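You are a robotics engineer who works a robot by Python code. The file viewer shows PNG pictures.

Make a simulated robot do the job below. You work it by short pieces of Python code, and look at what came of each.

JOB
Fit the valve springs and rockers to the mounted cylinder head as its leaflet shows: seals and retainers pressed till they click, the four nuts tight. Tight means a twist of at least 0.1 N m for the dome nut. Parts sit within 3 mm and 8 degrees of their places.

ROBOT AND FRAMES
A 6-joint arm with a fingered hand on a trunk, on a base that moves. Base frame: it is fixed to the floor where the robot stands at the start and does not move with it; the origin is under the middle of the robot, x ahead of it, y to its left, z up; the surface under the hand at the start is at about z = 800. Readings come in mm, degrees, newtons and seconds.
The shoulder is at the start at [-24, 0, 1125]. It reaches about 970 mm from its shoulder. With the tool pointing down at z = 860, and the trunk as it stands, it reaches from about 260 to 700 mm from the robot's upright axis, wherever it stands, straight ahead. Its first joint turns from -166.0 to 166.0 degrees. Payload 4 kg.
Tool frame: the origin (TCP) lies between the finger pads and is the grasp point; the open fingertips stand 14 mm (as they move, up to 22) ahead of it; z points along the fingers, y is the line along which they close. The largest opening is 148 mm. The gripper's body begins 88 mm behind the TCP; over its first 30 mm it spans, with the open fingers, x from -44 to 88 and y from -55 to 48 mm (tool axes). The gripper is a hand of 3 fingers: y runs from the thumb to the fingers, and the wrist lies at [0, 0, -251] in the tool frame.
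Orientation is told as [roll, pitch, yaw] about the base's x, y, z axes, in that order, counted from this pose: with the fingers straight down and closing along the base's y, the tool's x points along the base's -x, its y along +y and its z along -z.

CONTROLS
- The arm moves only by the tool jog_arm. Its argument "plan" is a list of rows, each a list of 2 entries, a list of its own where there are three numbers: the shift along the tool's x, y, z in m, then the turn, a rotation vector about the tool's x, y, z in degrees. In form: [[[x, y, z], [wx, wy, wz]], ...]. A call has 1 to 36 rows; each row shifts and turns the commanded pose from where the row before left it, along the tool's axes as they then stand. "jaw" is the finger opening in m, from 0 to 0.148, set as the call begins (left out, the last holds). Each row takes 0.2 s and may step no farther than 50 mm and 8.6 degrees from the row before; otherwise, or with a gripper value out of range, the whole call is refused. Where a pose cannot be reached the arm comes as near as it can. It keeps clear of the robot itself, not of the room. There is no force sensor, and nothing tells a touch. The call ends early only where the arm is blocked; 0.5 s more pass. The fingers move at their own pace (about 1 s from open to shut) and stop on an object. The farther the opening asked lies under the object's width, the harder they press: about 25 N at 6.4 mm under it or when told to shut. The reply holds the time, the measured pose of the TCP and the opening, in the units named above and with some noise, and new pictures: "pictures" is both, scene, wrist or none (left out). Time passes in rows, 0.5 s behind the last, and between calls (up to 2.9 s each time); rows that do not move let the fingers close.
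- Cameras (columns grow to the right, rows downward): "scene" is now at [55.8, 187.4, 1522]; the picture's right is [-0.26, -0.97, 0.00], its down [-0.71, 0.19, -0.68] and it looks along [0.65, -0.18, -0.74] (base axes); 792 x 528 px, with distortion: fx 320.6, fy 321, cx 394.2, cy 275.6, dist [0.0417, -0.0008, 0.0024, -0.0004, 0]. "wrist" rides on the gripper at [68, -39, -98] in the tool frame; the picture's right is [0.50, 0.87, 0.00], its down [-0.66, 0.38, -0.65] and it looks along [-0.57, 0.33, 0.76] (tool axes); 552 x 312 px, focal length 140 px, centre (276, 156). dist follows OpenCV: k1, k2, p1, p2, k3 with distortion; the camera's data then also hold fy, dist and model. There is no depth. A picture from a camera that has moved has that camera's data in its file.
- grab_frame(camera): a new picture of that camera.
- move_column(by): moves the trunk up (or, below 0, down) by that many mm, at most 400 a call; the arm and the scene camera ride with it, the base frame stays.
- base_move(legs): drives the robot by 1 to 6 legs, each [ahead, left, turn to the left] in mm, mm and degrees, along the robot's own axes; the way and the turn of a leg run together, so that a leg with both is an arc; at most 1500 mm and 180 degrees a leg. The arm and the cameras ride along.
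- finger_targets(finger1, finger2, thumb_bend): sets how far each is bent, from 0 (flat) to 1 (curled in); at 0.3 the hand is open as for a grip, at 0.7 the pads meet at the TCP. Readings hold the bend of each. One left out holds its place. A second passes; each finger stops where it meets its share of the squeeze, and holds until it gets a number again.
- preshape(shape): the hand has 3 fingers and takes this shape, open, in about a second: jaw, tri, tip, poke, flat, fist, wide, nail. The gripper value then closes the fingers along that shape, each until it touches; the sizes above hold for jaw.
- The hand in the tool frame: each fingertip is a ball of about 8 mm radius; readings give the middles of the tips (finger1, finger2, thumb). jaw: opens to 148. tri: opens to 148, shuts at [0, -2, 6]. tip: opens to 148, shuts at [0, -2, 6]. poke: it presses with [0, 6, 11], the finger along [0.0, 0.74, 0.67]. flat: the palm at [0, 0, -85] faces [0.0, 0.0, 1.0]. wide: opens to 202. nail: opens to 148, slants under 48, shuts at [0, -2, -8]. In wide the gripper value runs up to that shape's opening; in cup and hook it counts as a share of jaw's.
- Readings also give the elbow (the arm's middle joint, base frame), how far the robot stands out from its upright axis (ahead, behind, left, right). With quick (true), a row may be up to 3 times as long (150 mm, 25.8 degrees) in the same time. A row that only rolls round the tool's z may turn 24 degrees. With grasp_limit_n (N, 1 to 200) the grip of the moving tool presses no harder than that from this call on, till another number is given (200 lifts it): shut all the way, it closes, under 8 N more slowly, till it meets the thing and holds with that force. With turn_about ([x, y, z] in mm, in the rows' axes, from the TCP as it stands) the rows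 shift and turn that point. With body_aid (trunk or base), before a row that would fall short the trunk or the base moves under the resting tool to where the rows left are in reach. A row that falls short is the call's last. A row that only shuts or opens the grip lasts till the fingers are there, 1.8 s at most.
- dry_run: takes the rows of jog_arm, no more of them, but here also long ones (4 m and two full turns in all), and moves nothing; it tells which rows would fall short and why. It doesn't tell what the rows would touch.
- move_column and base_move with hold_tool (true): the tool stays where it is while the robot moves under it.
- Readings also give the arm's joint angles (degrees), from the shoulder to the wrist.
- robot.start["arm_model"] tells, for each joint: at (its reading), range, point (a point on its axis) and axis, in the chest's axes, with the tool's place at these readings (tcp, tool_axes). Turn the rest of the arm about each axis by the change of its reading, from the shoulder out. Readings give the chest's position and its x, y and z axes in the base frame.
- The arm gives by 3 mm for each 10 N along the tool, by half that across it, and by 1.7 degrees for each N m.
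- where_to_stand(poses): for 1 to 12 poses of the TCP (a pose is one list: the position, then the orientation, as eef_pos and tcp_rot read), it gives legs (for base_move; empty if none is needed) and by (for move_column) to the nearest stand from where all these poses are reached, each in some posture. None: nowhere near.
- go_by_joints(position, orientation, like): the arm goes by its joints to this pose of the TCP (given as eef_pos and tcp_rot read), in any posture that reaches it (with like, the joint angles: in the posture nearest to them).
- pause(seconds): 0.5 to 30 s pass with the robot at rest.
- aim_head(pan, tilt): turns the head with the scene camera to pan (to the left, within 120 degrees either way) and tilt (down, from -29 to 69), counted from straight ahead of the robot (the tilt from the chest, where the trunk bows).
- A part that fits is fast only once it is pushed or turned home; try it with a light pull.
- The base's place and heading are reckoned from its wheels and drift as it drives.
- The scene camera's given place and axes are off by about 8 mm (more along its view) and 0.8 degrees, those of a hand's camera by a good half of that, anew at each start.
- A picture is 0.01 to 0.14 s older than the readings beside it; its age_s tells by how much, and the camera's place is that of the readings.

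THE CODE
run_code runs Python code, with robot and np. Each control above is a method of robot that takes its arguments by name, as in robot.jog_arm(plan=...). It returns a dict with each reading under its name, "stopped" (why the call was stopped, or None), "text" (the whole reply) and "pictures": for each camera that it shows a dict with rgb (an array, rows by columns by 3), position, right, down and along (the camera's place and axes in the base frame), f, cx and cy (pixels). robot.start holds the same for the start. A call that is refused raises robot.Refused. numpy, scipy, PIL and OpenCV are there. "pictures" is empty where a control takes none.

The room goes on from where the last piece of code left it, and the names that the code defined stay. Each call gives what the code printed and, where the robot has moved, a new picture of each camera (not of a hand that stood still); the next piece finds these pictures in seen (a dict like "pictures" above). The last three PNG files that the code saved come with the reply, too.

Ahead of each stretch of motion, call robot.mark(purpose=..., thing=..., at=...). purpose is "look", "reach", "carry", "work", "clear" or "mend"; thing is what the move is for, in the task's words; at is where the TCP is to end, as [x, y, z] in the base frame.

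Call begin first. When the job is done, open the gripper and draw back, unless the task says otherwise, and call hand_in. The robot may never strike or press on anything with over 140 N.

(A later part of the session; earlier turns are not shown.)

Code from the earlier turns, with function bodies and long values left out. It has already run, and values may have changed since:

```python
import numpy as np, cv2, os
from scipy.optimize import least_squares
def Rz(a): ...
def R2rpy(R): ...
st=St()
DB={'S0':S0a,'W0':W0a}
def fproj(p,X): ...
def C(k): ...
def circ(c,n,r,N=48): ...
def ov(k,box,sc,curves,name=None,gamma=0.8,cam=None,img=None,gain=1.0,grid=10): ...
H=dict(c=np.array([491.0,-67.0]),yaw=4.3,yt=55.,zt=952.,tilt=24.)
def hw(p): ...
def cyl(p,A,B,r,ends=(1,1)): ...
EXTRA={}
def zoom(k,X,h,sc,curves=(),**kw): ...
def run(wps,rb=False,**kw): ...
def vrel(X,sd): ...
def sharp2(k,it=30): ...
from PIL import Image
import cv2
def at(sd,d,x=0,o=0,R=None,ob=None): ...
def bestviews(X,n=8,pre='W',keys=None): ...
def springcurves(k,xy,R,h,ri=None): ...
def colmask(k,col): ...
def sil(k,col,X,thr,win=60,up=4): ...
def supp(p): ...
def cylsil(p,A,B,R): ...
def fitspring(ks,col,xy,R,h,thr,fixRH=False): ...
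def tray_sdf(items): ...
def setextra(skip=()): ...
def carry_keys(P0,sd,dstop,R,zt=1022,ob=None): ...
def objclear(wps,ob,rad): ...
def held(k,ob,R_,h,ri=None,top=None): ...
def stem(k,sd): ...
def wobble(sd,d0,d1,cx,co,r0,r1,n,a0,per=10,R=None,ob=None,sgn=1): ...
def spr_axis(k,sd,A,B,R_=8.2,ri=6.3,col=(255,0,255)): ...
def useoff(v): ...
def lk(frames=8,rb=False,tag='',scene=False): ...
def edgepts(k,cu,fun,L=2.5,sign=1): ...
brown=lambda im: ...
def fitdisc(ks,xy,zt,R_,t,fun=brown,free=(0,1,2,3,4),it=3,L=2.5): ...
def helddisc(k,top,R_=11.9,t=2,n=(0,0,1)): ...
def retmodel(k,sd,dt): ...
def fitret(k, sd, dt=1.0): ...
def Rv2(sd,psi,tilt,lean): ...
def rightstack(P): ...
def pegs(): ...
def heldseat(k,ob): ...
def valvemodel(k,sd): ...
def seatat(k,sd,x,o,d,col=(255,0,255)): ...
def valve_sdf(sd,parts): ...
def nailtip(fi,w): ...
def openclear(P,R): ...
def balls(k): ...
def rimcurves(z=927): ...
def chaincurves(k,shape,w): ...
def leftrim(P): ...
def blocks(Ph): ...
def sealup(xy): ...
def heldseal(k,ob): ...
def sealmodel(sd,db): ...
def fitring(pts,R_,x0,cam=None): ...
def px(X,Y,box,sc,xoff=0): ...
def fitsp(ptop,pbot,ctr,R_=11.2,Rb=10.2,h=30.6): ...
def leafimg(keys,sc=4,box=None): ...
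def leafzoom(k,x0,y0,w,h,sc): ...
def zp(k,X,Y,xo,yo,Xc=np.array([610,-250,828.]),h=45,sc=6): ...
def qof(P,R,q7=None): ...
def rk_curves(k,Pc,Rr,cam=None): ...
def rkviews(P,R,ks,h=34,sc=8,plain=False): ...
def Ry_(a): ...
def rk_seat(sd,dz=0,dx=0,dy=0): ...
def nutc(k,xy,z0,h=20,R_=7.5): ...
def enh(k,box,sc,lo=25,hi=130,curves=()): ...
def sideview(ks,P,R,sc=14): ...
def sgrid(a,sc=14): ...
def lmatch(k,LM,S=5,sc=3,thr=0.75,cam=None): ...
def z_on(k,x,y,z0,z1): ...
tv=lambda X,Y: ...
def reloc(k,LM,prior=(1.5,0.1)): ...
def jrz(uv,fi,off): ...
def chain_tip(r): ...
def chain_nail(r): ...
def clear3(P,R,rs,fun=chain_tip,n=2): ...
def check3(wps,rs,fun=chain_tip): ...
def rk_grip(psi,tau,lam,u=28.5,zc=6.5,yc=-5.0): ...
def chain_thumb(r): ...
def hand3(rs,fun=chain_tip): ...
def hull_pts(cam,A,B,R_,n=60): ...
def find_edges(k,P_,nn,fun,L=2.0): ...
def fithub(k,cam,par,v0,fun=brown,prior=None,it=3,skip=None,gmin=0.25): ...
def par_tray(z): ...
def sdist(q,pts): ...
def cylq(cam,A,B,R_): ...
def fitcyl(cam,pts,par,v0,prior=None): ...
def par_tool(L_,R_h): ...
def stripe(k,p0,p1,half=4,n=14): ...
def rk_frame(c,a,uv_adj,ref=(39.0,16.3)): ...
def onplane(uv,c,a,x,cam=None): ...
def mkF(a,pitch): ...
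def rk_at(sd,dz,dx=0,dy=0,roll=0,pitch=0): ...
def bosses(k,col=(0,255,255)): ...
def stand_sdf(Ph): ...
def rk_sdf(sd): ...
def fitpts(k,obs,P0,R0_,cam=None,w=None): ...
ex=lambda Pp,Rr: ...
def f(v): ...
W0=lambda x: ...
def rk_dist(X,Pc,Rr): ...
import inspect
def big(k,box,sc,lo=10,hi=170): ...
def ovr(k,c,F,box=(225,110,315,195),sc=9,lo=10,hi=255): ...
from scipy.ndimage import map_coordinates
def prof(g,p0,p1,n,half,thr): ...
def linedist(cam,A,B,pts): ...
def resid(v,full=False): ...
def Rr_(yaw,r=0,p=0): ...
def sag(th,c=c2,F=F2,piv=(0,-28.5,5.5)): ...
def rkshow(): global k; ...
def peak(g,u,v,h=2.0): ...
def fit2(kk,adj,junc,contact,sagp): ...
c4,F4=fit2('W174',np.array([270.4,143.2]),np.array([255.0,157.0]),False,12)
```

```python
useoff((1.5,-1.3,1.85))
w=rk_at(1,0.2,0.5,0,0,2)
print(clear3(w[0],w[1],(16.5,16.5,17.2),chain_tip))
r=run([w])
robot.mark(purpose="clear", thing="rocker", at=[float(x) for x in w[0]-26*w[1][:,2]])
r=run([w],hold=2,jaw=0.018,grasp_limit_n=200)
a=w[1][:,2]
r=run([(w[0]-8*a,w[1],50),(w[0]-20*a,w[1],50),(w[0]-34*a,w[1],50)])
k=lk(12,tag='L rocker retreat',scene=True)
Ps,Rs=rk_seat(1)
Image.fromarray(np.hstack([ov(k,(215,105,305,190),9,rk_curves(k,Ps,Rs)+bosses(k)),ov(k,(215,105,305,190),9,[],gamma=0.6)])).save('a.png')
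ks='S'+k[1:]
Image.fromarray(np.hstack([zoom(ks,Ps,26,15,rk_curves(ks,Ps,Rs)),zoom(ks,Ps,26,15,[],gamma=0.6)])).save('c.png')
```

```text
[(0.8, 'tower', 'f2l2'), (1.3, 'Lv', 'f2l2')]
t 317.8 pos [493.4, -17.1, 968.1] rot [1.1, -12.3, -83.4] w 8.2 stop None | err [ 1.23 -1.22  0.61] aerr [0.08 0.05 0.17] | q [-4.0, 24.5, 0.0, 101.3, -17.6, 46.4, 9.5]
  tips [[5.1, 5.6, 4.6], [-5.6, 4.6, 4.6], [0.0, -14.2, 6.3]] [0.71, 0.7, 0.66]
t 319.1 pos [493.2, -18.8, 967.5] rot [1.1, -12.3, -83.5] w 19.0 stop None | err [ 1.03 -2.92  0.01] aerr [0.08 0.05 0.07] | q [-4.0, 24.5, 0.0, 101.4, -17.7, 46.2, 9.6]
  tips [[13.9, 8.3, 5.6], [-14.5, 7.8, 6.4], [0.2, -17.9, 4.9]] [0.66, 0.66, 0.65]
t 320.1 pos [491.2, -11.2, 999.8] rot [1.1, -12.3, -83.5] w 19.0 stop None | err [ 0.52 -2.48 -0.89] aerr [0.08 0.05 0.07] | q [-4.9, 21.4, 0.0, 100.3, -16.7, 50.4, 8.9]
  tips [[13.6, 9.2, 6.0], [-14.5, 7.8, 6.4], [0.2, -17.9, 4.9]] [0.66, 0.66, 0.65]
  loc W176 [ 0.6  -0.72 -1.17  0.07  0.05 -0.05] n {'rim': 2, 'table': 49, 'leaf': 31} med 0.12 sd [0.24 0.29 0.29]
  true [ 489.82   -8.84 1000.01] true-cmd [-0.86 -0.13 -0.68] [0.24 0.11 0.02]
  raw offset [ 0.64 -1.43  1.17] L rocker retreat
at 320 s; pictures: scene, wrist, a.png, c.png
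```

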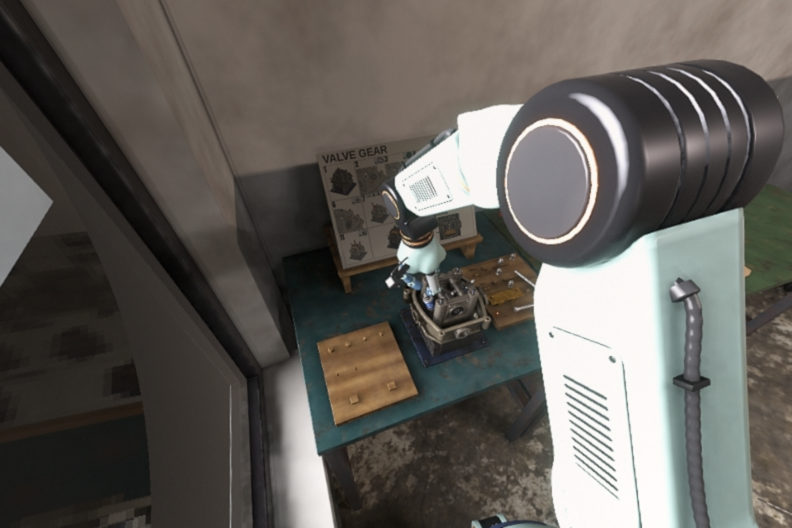

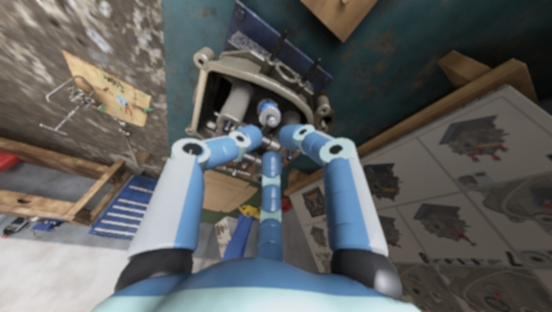

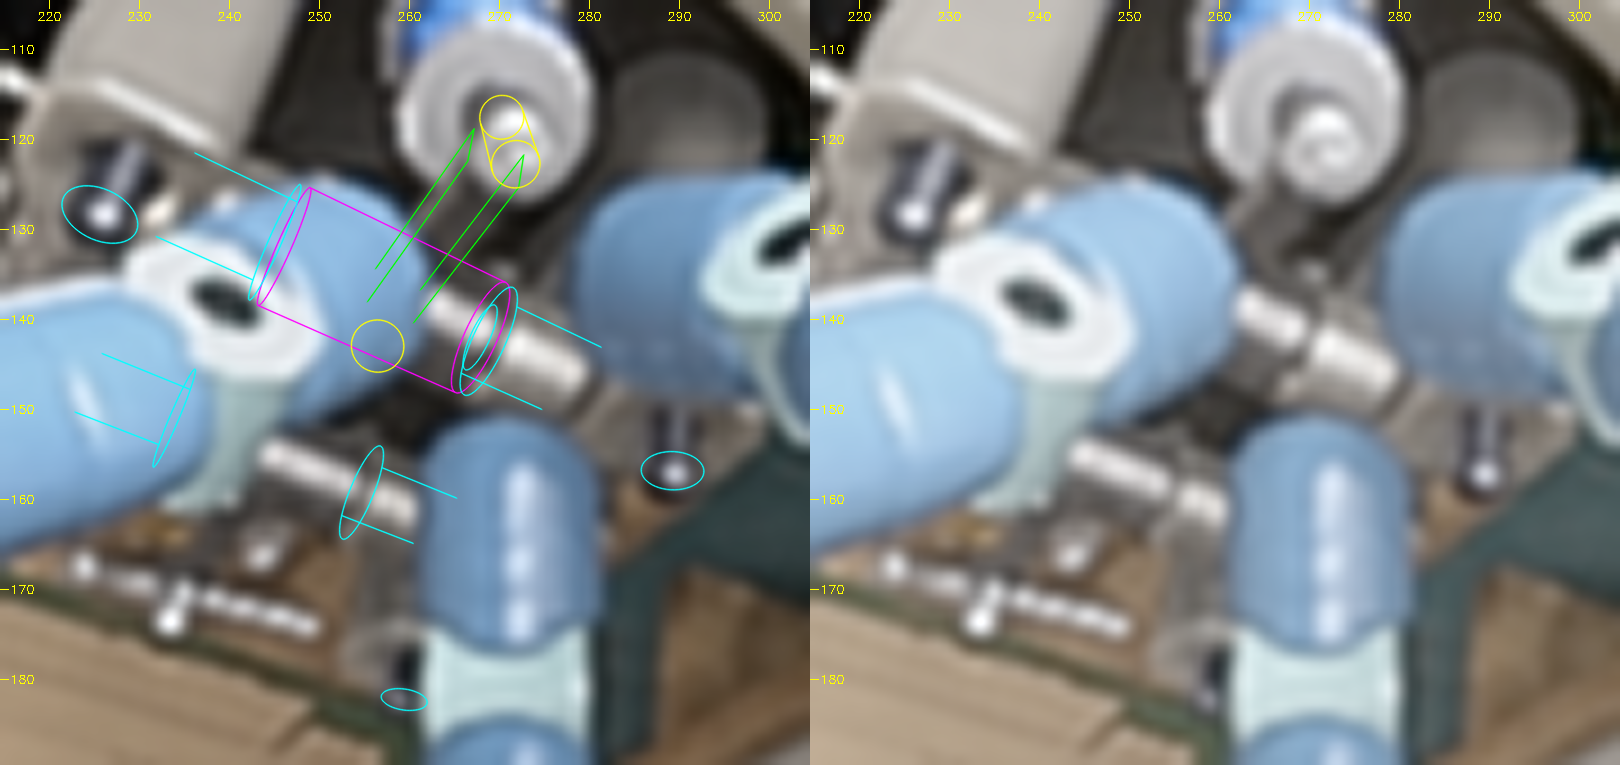

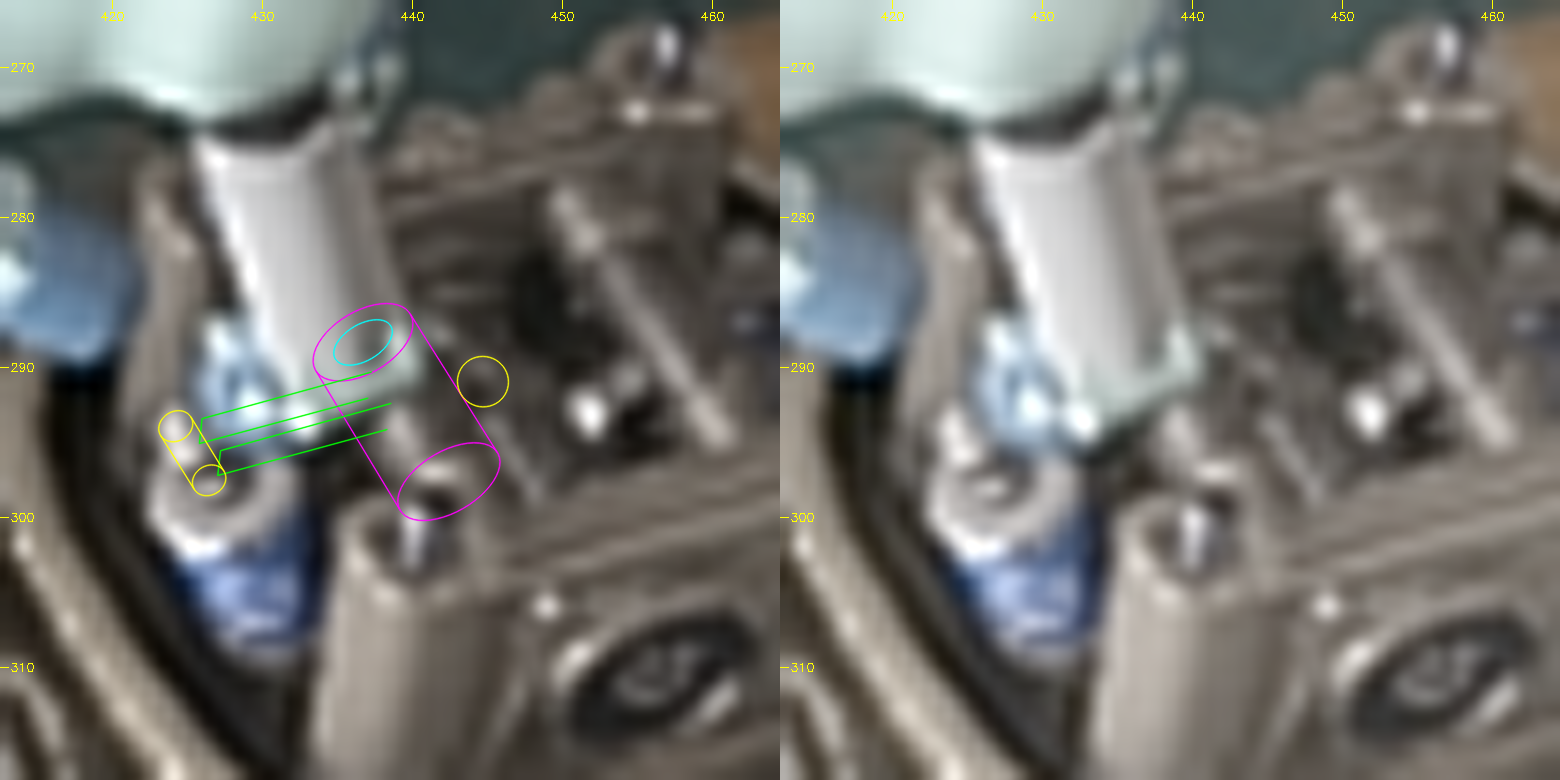

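```python
EXTRA['rkL']=rk_sdf(1)
print(H)
X=hw([-46,0,956]); n=Rz(H['yaw'])@np.array([-1,0,0.])
res=[]
for kk in DB:
    if not kk.startswith('W'): continue
    try: c=C(kk)
    except Exception: continue
    p=np.array(c['position']) if isinstance(c,dict) else None
    d=p-X; L=np.linalg.norm(d); cs=d@n/L
    uv=fproj(c,X[None])[0]
    if cs>0.15 and 0<uv[0]<552 and 0<uv[1]<312 and (X-p)@np.array(c['along'])>0: res.append((round(cs/L*1000,2),kk,round(L),round(cs,2),uv.round(0)))
for r_ in sorted(res,reverse=True)[:20]: print(r_)
ks='S176'
cv=[(circ(hw([-46,s*22.8,956]),n,5.1),(0,255,255)) for s in (-1,1)]
Image.fromarray(np.hstack([zoom(ks,hw([-46,0,945]),28,14,cv,gamma=0.7),zoom(ks,hw([-46,0,945]),28,14,[],gamma=0.7,gain=1.3)])).save('c.png')
```

```text
{'c': array([491.77, -68.68]), 'yaw': np.float64(4.824190951643415), 'yt': np.float64(55.268042368982385), 'zt': np.float64(952.618539252756), 'tilt': np.float64(24.803046663011816), 'dg': np.float64(23.572296100372775), 'dp': np.float64(36.87754101324194), 'rp': np.float64(14.298821992926689), 'sx': 37.3, 'sy': 40.4, 'ztop': 973.0, 'zstud': 981.0, 'bx': 16.5, 'by': 22.8, 'bz': 956.0}
(np.float64(2.99), 'W64', 196, np.float64(0.59), array([ 39., 294.]))
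(np.float64(2.78), 'W87', 90, np.float64(0.25), array([230.,  67.]))
(np.float64(2.75), 'W99', 93, np.float64(0.25), array([227.,  64.]))
(np.float64(2.72), 'W90', 89, np.float64(0.24), array([236.,  68.]))
(np.float64(2.71), 'W89', 90, np.float64(0.24), array([233.,  67.]))
(np.float64(2.71), 'W88', 90, np.float64(0.24), array([233.,  67.]))
(np.float64(2.61), 'W112', 92, np.float64(0.24), array([225.,  63.]))
(np.float64(2.58), 'W111', 94, np.float64(0.24), array([225.,  62.]))
(np.float64(2.53), 'W14', 86, np.float64(0.22), array([301.,  70.]))
(np.float64(2.47), 'W94', 97, np.float64(0.24), array([231.,  64.]))
(np.float64(2.46), 'W98', 95, np.float64(0.23), array([231.,  64.]))
(np.float64(2.42), 'W97', 95, np.float64(0.23), array([232.,  63.]))
(np.float64(2.35), 'W119', 100, np.float64(0.23), array([225.,  61.]))
(np.float64(2.29), 'W95', 97, np.float64(0.22), array([229.,  59.]))
(np.float64(2.27), 'W93', 97, np.float64(0.22), array([226.,  57.]))
(np.float64(2.22), 'W131', 101, np.float64(0.23), array([227.,  59.]))
(np.float64(2.22), 'W103', 103, np.float64(0.23), array([232.,  63.]))
(np.float64(2.19), 'W86', 98, np.float64(0.21), array([229.,  58.]))
(np.float64(2.14), 'W96', 103, np.float64(0.22), array([232.,  60.]))
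(np.float64(2.13), 'W6', 140, np.float64(0.3), array([277.,  95.]))
at 320 s; pictures: c.png
```

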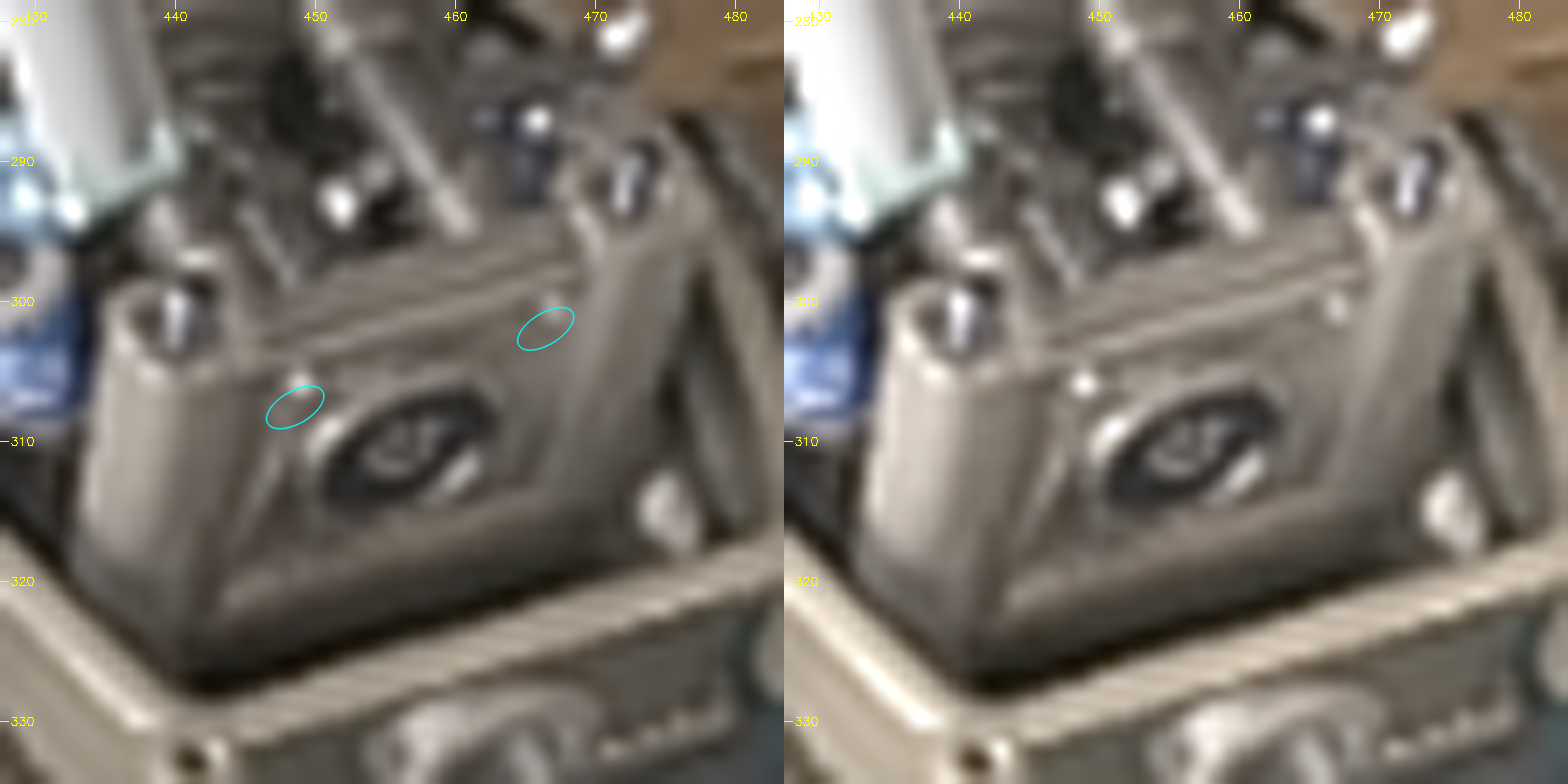

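```python
def wallview(k,x,sc=6,y0=-55,y1=55,z0=915,z1=990,gam=0.7,gain=1.0,marks=True):
    ys=np.arange(y1,y0,-1/sc); zs=np.arange(z1,z0,-1/sc); Y,Z=np.meshgrid(ys,zs)
    Xh=np.stack([np.full(Y.shape,x,float),Y,Z],-1).reshape(-1,3)
    Xw=Xh@Rz(H['yaw']).T+np.r_[H['c'],0]
    uv=fproj(C(k),Xw).astype(np.float32).reshape(*Y.shape,2)
    im=cv2.remap(DB[k]['f32'].astype(np.float32),uv[...,0],uv[...,1],cv2.INTER_CUBIC)
    im=(np.clip(im*gain/255,0,1)**gam*255).astype(np.uint8).copy()
    if marks:
        for s in (-1,1): cv2.circle(im,(int((y1-s*22.8)*sc),int((z1-956)*sc)),int(5.1*sc),(0,255,255),1,cv2.LINE_AA)
    cv2.putText(im,k,(5,15),0,0.5,(255,255,0))
    return im
ks=['W64','W87','W99','W14','W6','S176']
ims=[wallview(kk,-44,5) for kk in ks]
Image.fromarray(np.vstack([np.hstack(ims[:3]),np.hstack(ims[3:])])).save('a.png')
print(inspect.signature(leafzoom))
```

```text
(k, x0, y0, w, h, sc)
at 320 s; pictures: a.png
```

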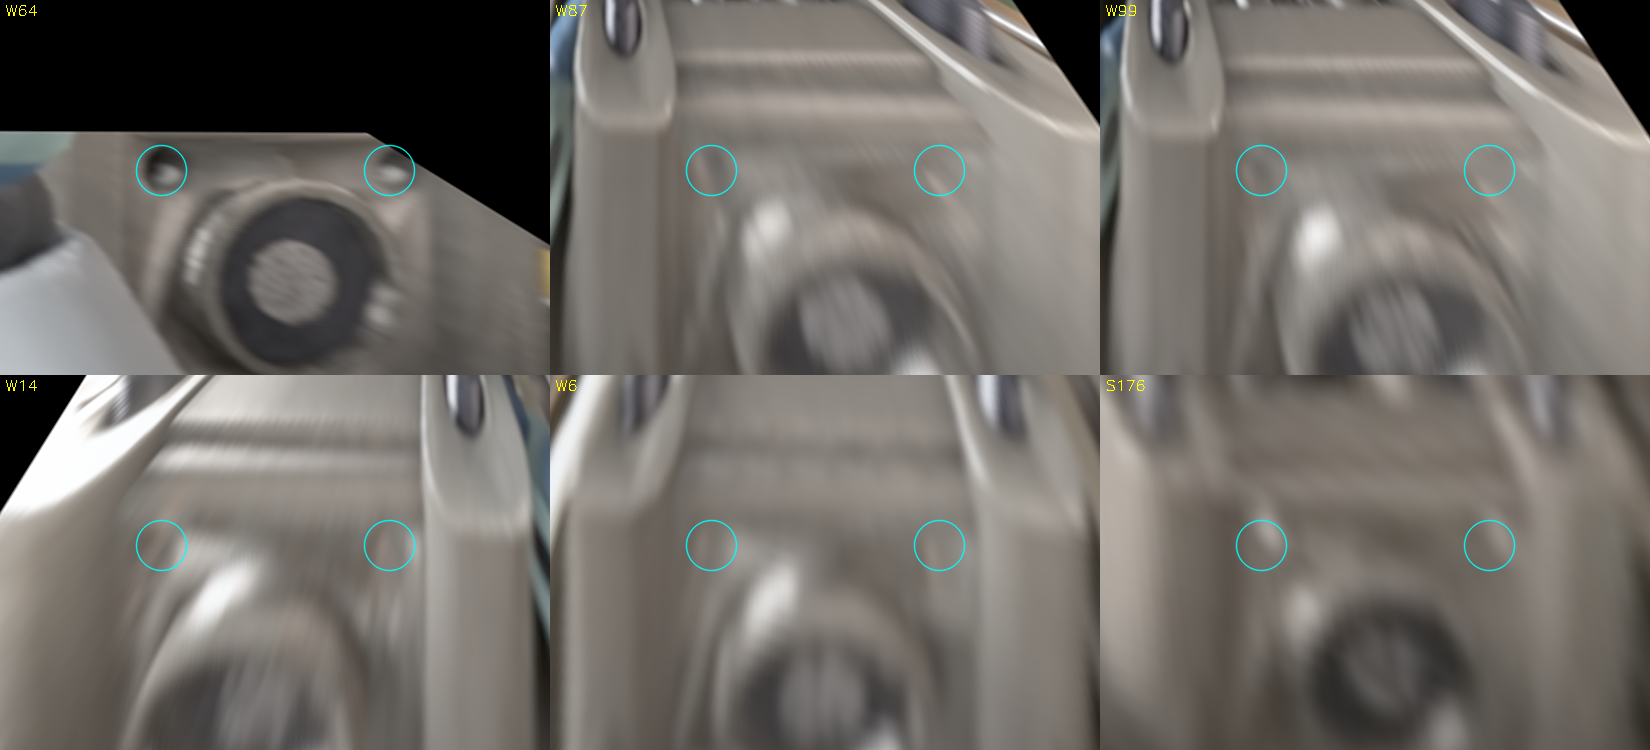

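```python
for X in ([477.5,-320,831],[556,-365,831]):
    print(bestviews(np.array(X,float),12))
Image.fromarray(np.vstack([ov('W168',(365,65,552,150),8,[]),ov('W161',(365,65,552,150),8,[])])).save('a.png')
Image.fromarray(cv2.resize(DB['W146']['rgb'],None,fx=2.5,fy=2.5,interpolation=cv2.INTER_CUBIC)).save('b.png')
```

```text
[(123, 'W148', 128, 126), (123, 'W149', 128, 127), (123, 'W150', 128, 126), (124, 'W151', 129, 128), (126, 'W152', 133, 127), (127, 'W153', 133, 127), (140, 'W155', 147, 117), (141, 'W154', 149, 118), (141, 'W167', 434, 189), (141, 'W168', 432, 189), (144, 'W166', 431, 189), (149, 'W146', 158, 116)]
[(101, 'W167', 443, 103), (101, 'W168', 440, 105), (104, 'W166', 438, 106), (108, 'W162', 427, 92), (109, 'W163', 427, 92), (110, 'W161', 424, 94), (115, 'W169', 422, 96), (119, 'W160', 409, 86), (135, 'W164', 403, 136), (135, 'W165', 403, 136), (174, 'W148', 206, 184), (175, 'W149', 206, 183)]
at 320 s; pictures: a.png, b.png
```

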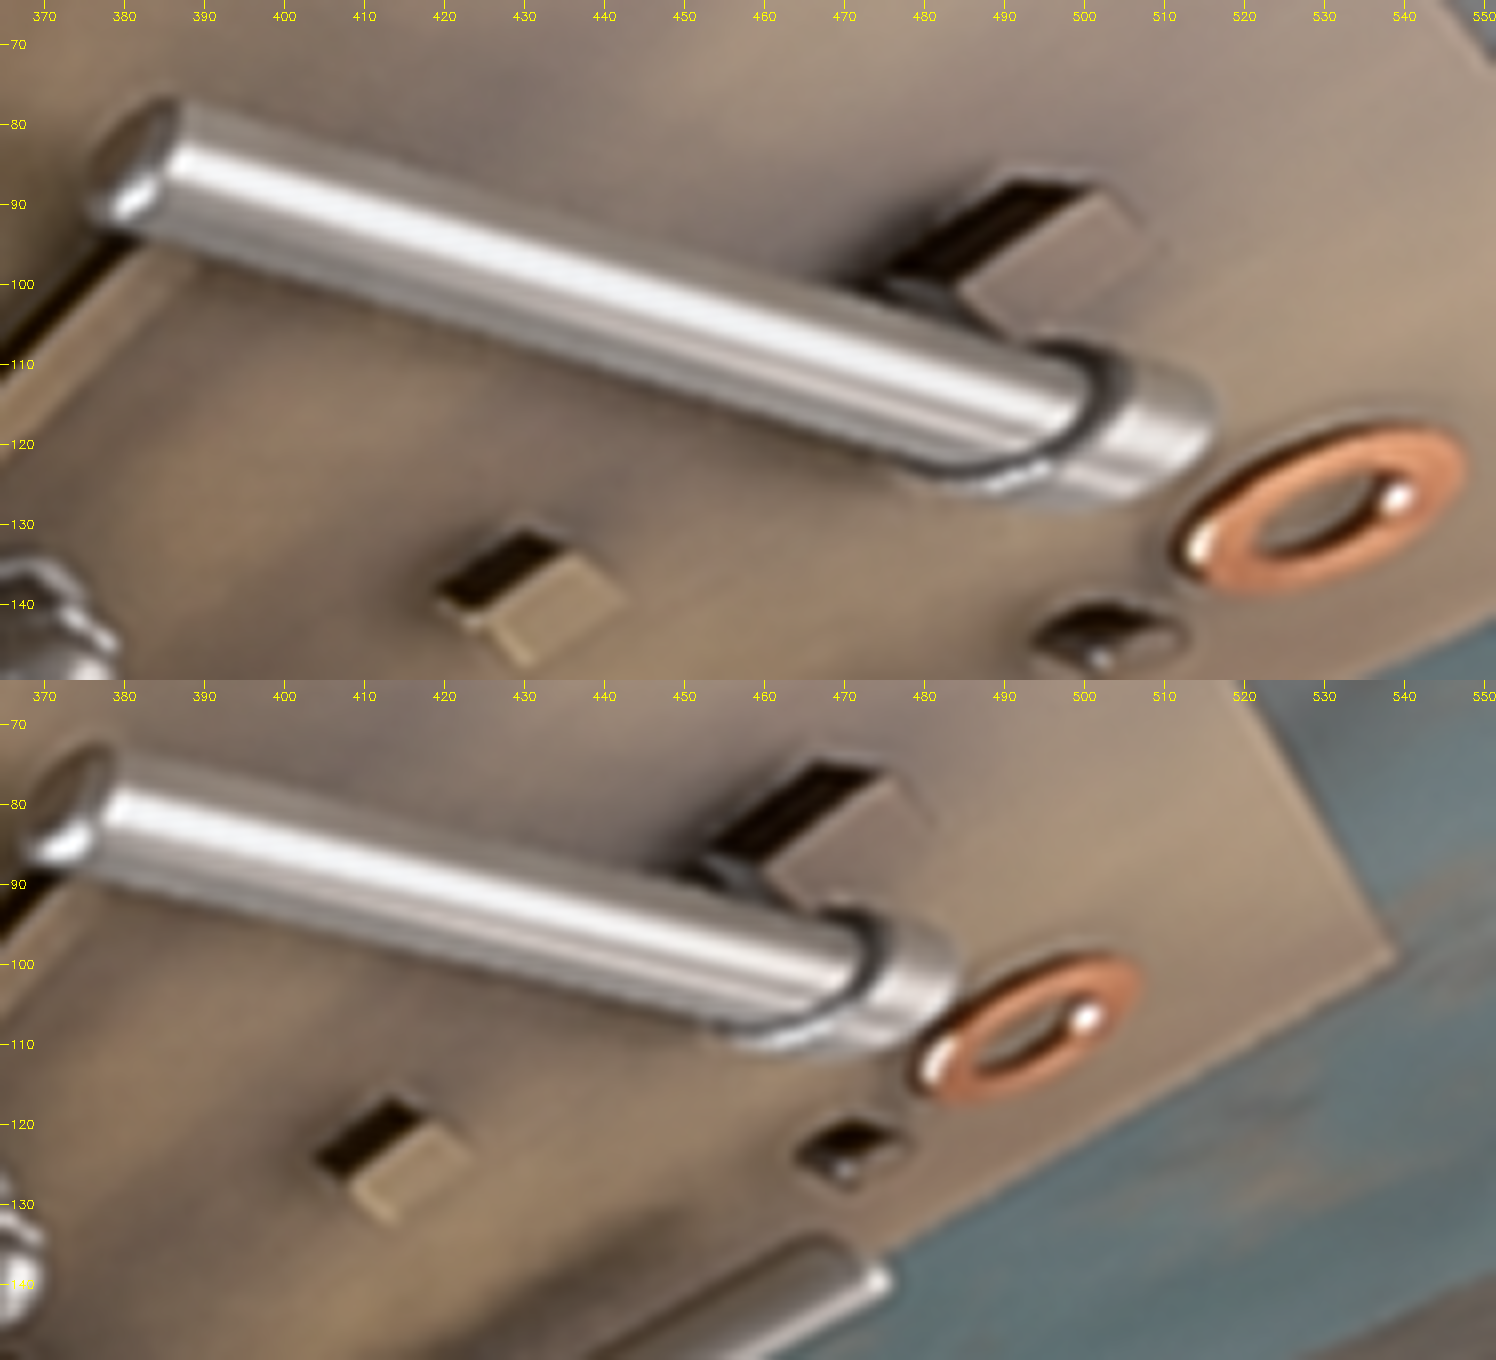

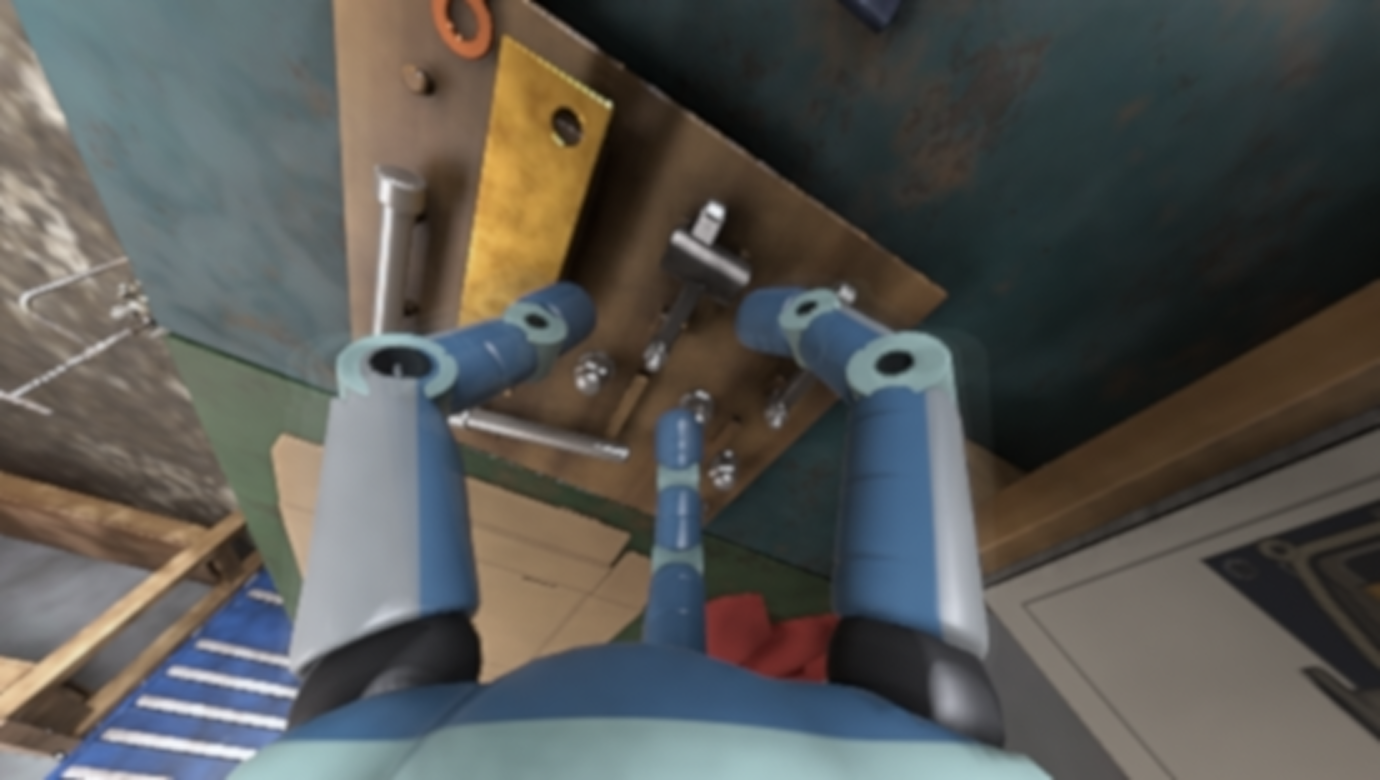

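```python
SHF={'R':5.0,'Rh':6.5,'L':94.0,'Lh':7.0}
def sh_curves(cam,tip,a,g=SHF):
    """tip: centre of the tip face; a: unit axis from head to tip"""
    S=tip-a*(g['L']-g['Lh']); E=tip-a*g['L']
    return [(q,(0,255,0)) for q in cyl(cam,tip,S,g['R'])]+[(q,(0,255,255)) for q in cyl(cam,S,E,g['Rh'])]
def unit(v): v=np.array(v,float); return v/np.linalg.norm(v)
tip2=np.array([599.8,-349.8,831.6]); a2=unit([86.8,30.2,0])
tip1=np.array([478,-370,831.]); a1=unit([1,-95,0])
def shview(kk,tip,a,sc=5,pad=14,curves=True):
    c=C(kk); uv=fproj(c,np.array([tip,tip-a*SHF['L']])); lo=np.maximum(uv.min(0)-pad,0).astype(int); hi=np.minimum(uv.max(0)+pad,DB[kk]['rgb'].shape[1::-1]).astype(int)
    return ov(kk,(lo[0],lo[1],hi[0],hi[1]),sc,sh_curves(c,tip,a) if curves else [])
def mosaic(ims,W=1600):
    rows=[];cur=[];w=0
    for im in ims:
        if w+im.shape[1]>W and cur: rows.append(cur);cur=[];w=0
        cur.append(im);w+=im.shape[1]
    rows.append(cur); Hh=sum(max(i.shape[0] for i in r) for r in rows); out=np.zeros((Hh,max(sum(i.shape[1] for i in r) for r in rows),3),np.uint8); y=0
    for r in rows:
        x=0
        for i in r: out[y:y+i.shape[0],x:x+i.shape[1]]=i; x+=i.shape[1]
        y+=max(i.shape[0] for i in r)
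    return out
Image.fromarray(mosaic([shview(kk,tip2,a2) for kk in ('W168','W160','W164','W169','W145','W154','S176')])).save('a.png')
Image.fromarray(mosaic([shview(kk,tip1,a1) for kk in ('W148','W154','W145','W168','W164','W160','W5','S176')])).save('b.png')
```

```text
at 320 s; pictures: a.png
```

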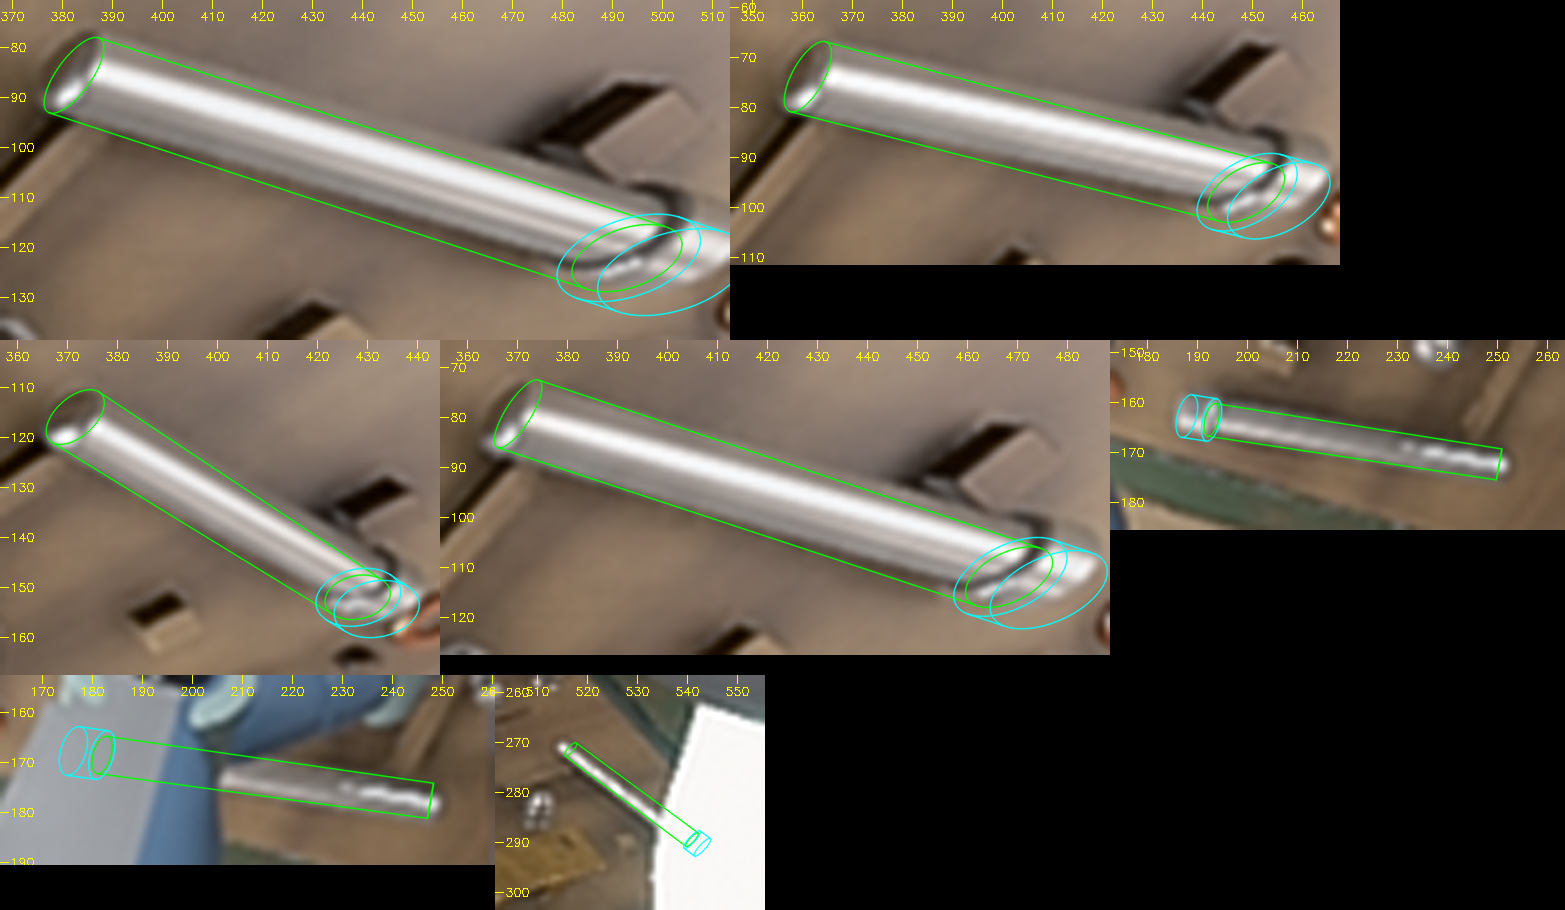

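```python
ims=[shview(kk,tip1,a1) for kk in ('W148','W154','W145','W168','W164','W160','S176')]
print([i.shape for i in ims])
Image.fromarray(mosaic(ims)).save('b.png')
print(shview('W5',tip1,a1).shape)
```

```text
[(555, 165, 3), (515, 155, 3), (450, 180, 3), (400, 690, 3), (285, 510, 3), (400, 550, 3), (180, 290, 3)]
(1525, 595, 3)
at 320 s; pictures: b.png
```

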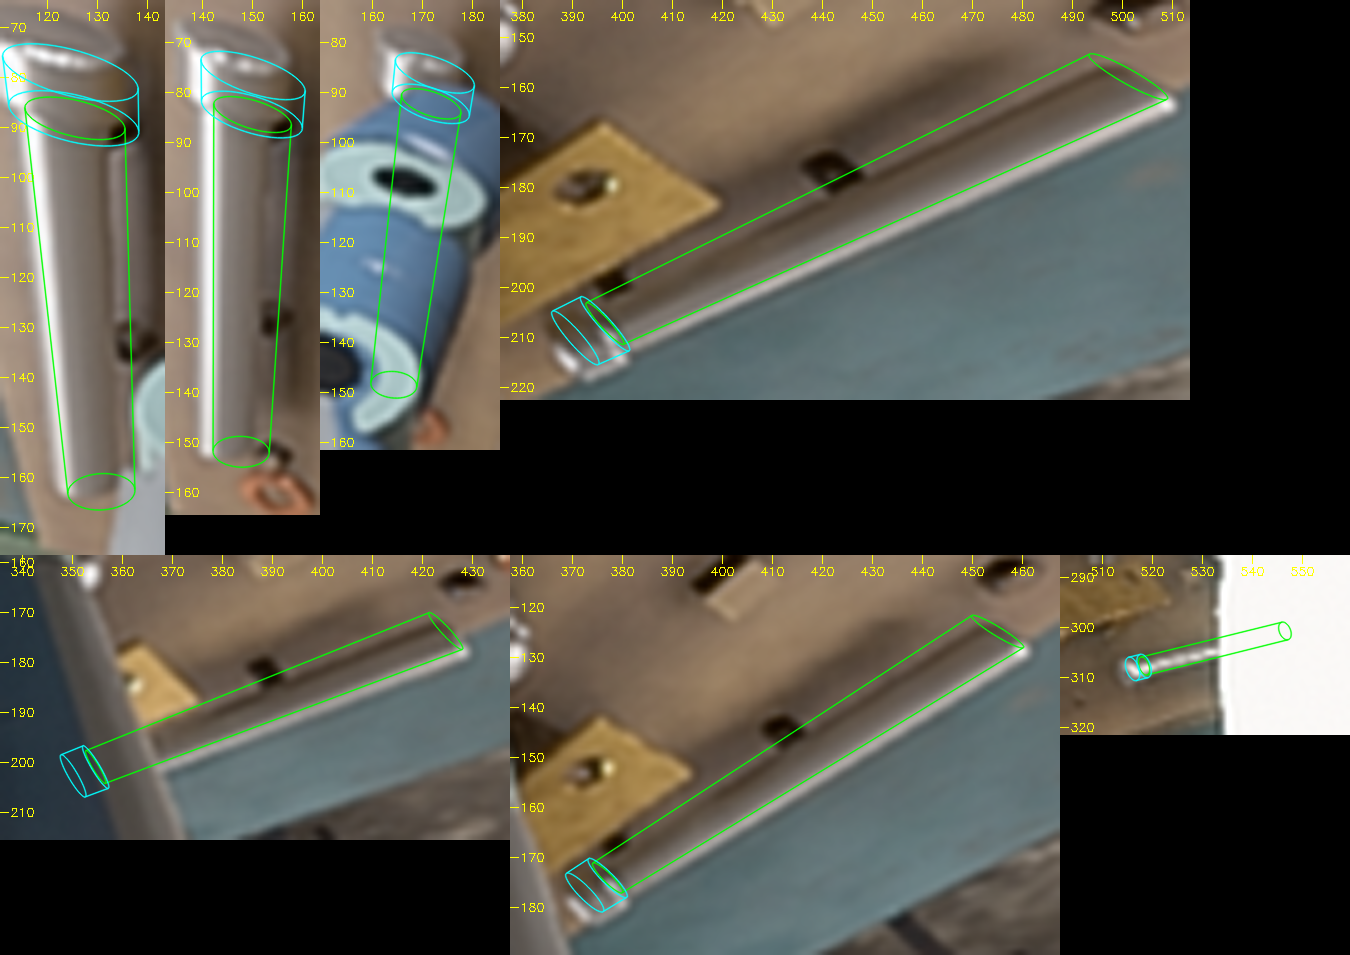

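```python
s0=robot.start['pictures']['scene']['rgb']
ss=[k_ for k_ in DB if k_.startswith('S')]; print(ss)
def cr(im): return cv2.resize(im[245:335,455:560],None,fx=7,fy=7,interpolation=cv2.INTER_CUBIC)
Image.fromarray(np.hstack([cr(s0),cr(DB['S170']['rgb'])])).save('a.png')
Image.fromarray(cv2.resize(DB['W5']['rgb'],None,fx=2.5,fy=2.5,interpolation=cv2.INTER_CUBIC)).save('b.png')
```

```text
['S0', 'S1', 'S2', 'S3', 'S4', 'S5', 'S6', 'SM', 'S7', 'S8', 'S9', 'S10', 'S11', 'S12', 'S13', 'S14', 'S15', 'S16', 'S18', 'S19', 'S20', 'S34', 'S37', 'S89', 'S128', 'S145', 'S150', 'S156', 'S163', 'S164', 'S165', 'S166', 'S168', 'S169', 'S170', 'S171', 'S172', 'S173', 'S174', 'S175', 'S176']
at 320 s; pictures: a.png, b.png
```

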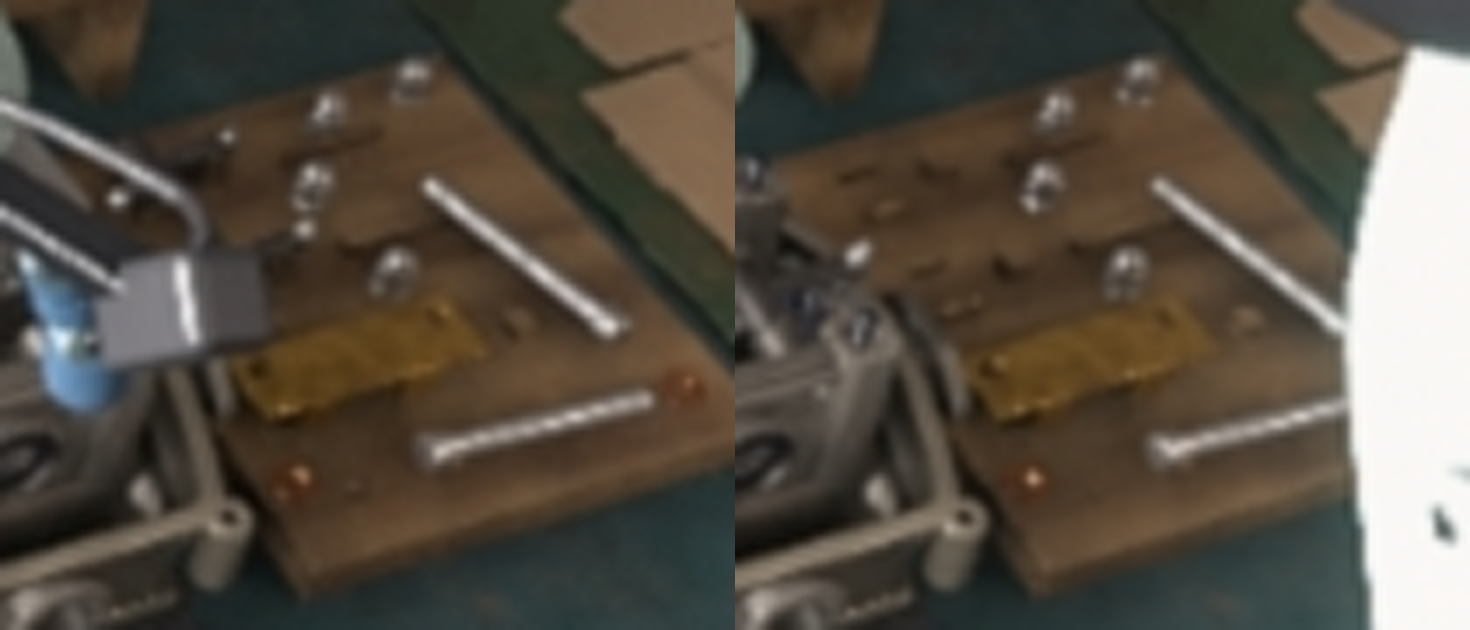

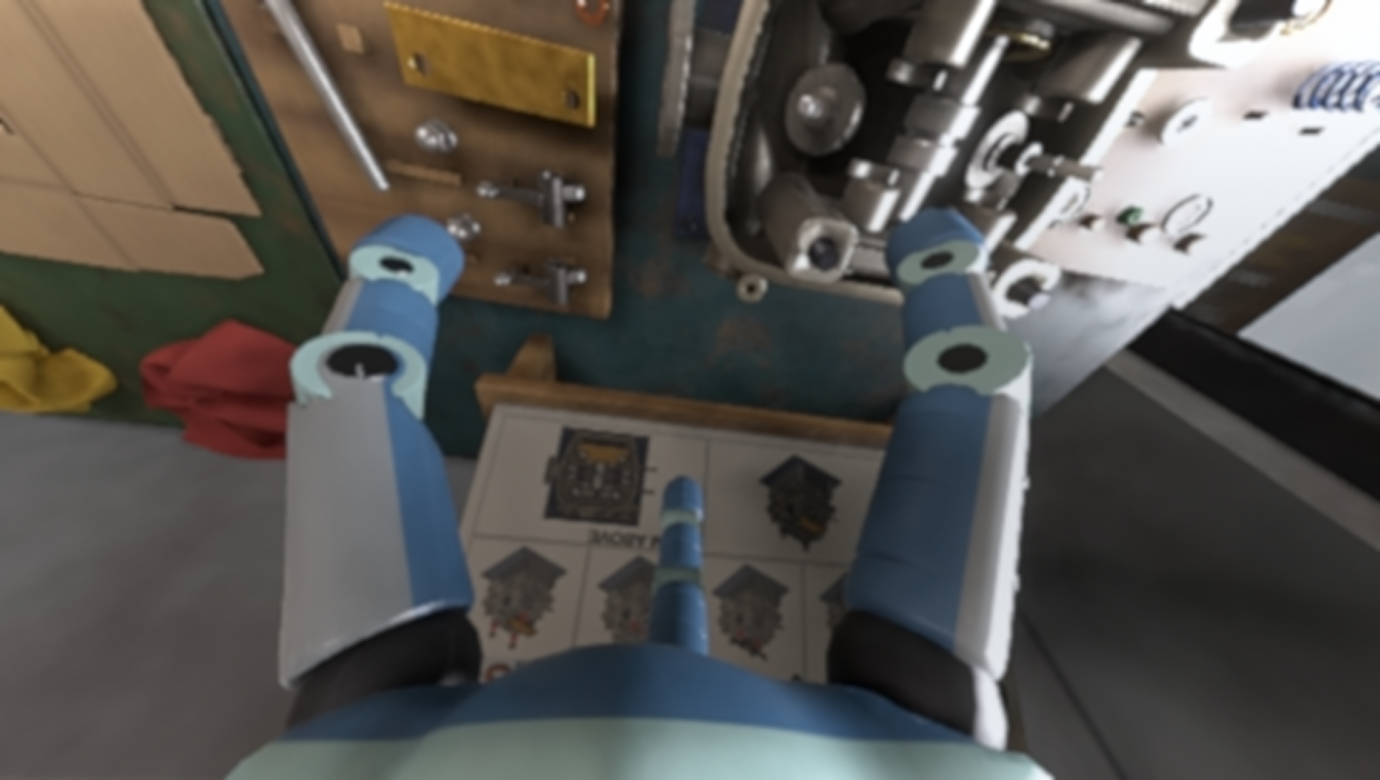

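```python
def sil(cam,A,B,R_):
    """two silhouette lines (3D end points) of a cylinder"""
    p=np.array(cam['position']); a=unit(B-A); v=(p-A)-a*((p-A)@a); d=np.linalg.norm(v); u=v/d; w=np.cross(a,u); cs=R_/d; sn=np.sqrt(1-cs*cs)
    return [(A+R_*(cs*u+s*sn*w),B+R_*(cs*u+s*sn*w)) for s in (-1,1)]
def edgepts(kk,A,B,R_,ts,S=2.5,cam=None,sides=(0,1)):
    cam=cam or C(kk); im=DB[kk]['f32']; out=[]
    for j,(p0,p1) in enumerate(sil(cam,A,B,R_)):
        if j not in sides: continue
        for t in ts:
            q=fproj(cam,np.array([p0+(t-0.01)*(p1-p0),p0+(t+0.01)*(p1-p0)])); c=q.mean(0); d=unit(q[1]-q[0]); n=np.array([-d[1],d[0]])
            s=np.linspace(-S-0.5,S+0.5,int((2*S+1)*10)+1); pr=0
            for l in (-2,-1,0,1,2):
                pts=c+l*d+s[:,None]*n; pr=pr+np.stack([map_coordinates(im[...,ch],[pts[:,1],pts[:,0]],order=3,mode='nearest') for ch in range(3)],1)/5
            gr=np.linalg.norm(pr[10:]-pr[:-10],axis=1); i=gr.argmax()
            if 0<i<len(gr)-1: out.append((j,c+s[5:-5][i]*n,gr[i]))
    return out
def fitshaft(views,tip,a,ends,fixR=None,S=(3,1.5)):
    e1=unit(np.cross([0,0,1],a)); e2=np.cross(a,e1); v=np.r_[np.zeros(5),SHF['R']]
    def mod(v): return tip+v[0]*e1+v[1]*e2+v[4]*a, unit(a+v[2]/90*e1+v[3]/90*e2)
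    for Sx in S:
        T_,A_=mod(v); E=[(kk,edgepts(kk,T_,T_-87*A_,v[5],ts,Sx,sides=sd)) for kk,ts,sd in views]
        def f(v):
            T_,A_=mod(v); r=[]
            for kk,ee in E:
                L=sil(C(kk),T_,T_-87*A_,v[5])
                for j,p,_ in ee: r.append(linedist(C(kk),*L[j],p[None])[0]/0.4)
            for kk,uv,dd in ends: r+=list((fproj(C(kk),(T_-dd*A_)[None])[0]-uv)/0.7)
            r.append((v[5]-(fixR or 5))/(0.02 if fixR else 1)); r.append(v[4]/5)
            return np.array(r)
        o=least_squares(f,v,loss='soft_l1'); v=o.x
    T_,A_=mod(v); print(T_.round(1),A_.round(4),'yaw',np.degrees(np.arctan2(A_[1],A_[0])).round(2),'R',v[5].round(2),'med',np.median(abs(o.fun))*.4,'sd',np.sqrt(np.diag(np.linalg.inv(o.jac.T@o.jac))).round(2)); return T_,A_
ts=np.linspace(0.1,0.8,8)
tip2n,a2n=fitshaft([(kk,ts,(0,1)) for kk in ('W168','W160','W164','W145','W5')],tip2+[1,0,0],unit([86.8,30.2,3]),[('W168',np.array([381.3,84.5]),0),('W160',np.array([360.5,74.]),0),('W164',np.array([371.3,116.]),0)])
Image.fromarray(mosaic([shview(kk,tip2n,a2n) for kk in ('W168','W160','W164','W145','W5','S170')])).save('a.png')
tip1n,a1n=fitshaft([(kk,ts,(0,1)) for kk in ('W148','W154','W168','W160','W164')],tip1+[-2,0,0.5],a1,[],S=(3,1.5))
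Image.fromarray(mosaic([shview(kk,tip1n,a1n) for kk in ('W148','W154','W168','W164','W160','S0')])).save('b.png')
```

```text
[ 600.9 -348.3  834.6] [0.93 0.36 0.06] yaw 20.87 R 3.58 med 0.18212184197250306 sd [0.1  0.51 0.2  0.92 0.5  0.05]
[ 477.8 -370.   833.2] [ 0.02 -1.    0.  ] yaw -89.1 R 4.91 med 0.19839574418624317 sd [0.54 0.41 0.93 0.79 5.   0.05]
at 320 s; pictures: a.png, b.png
```

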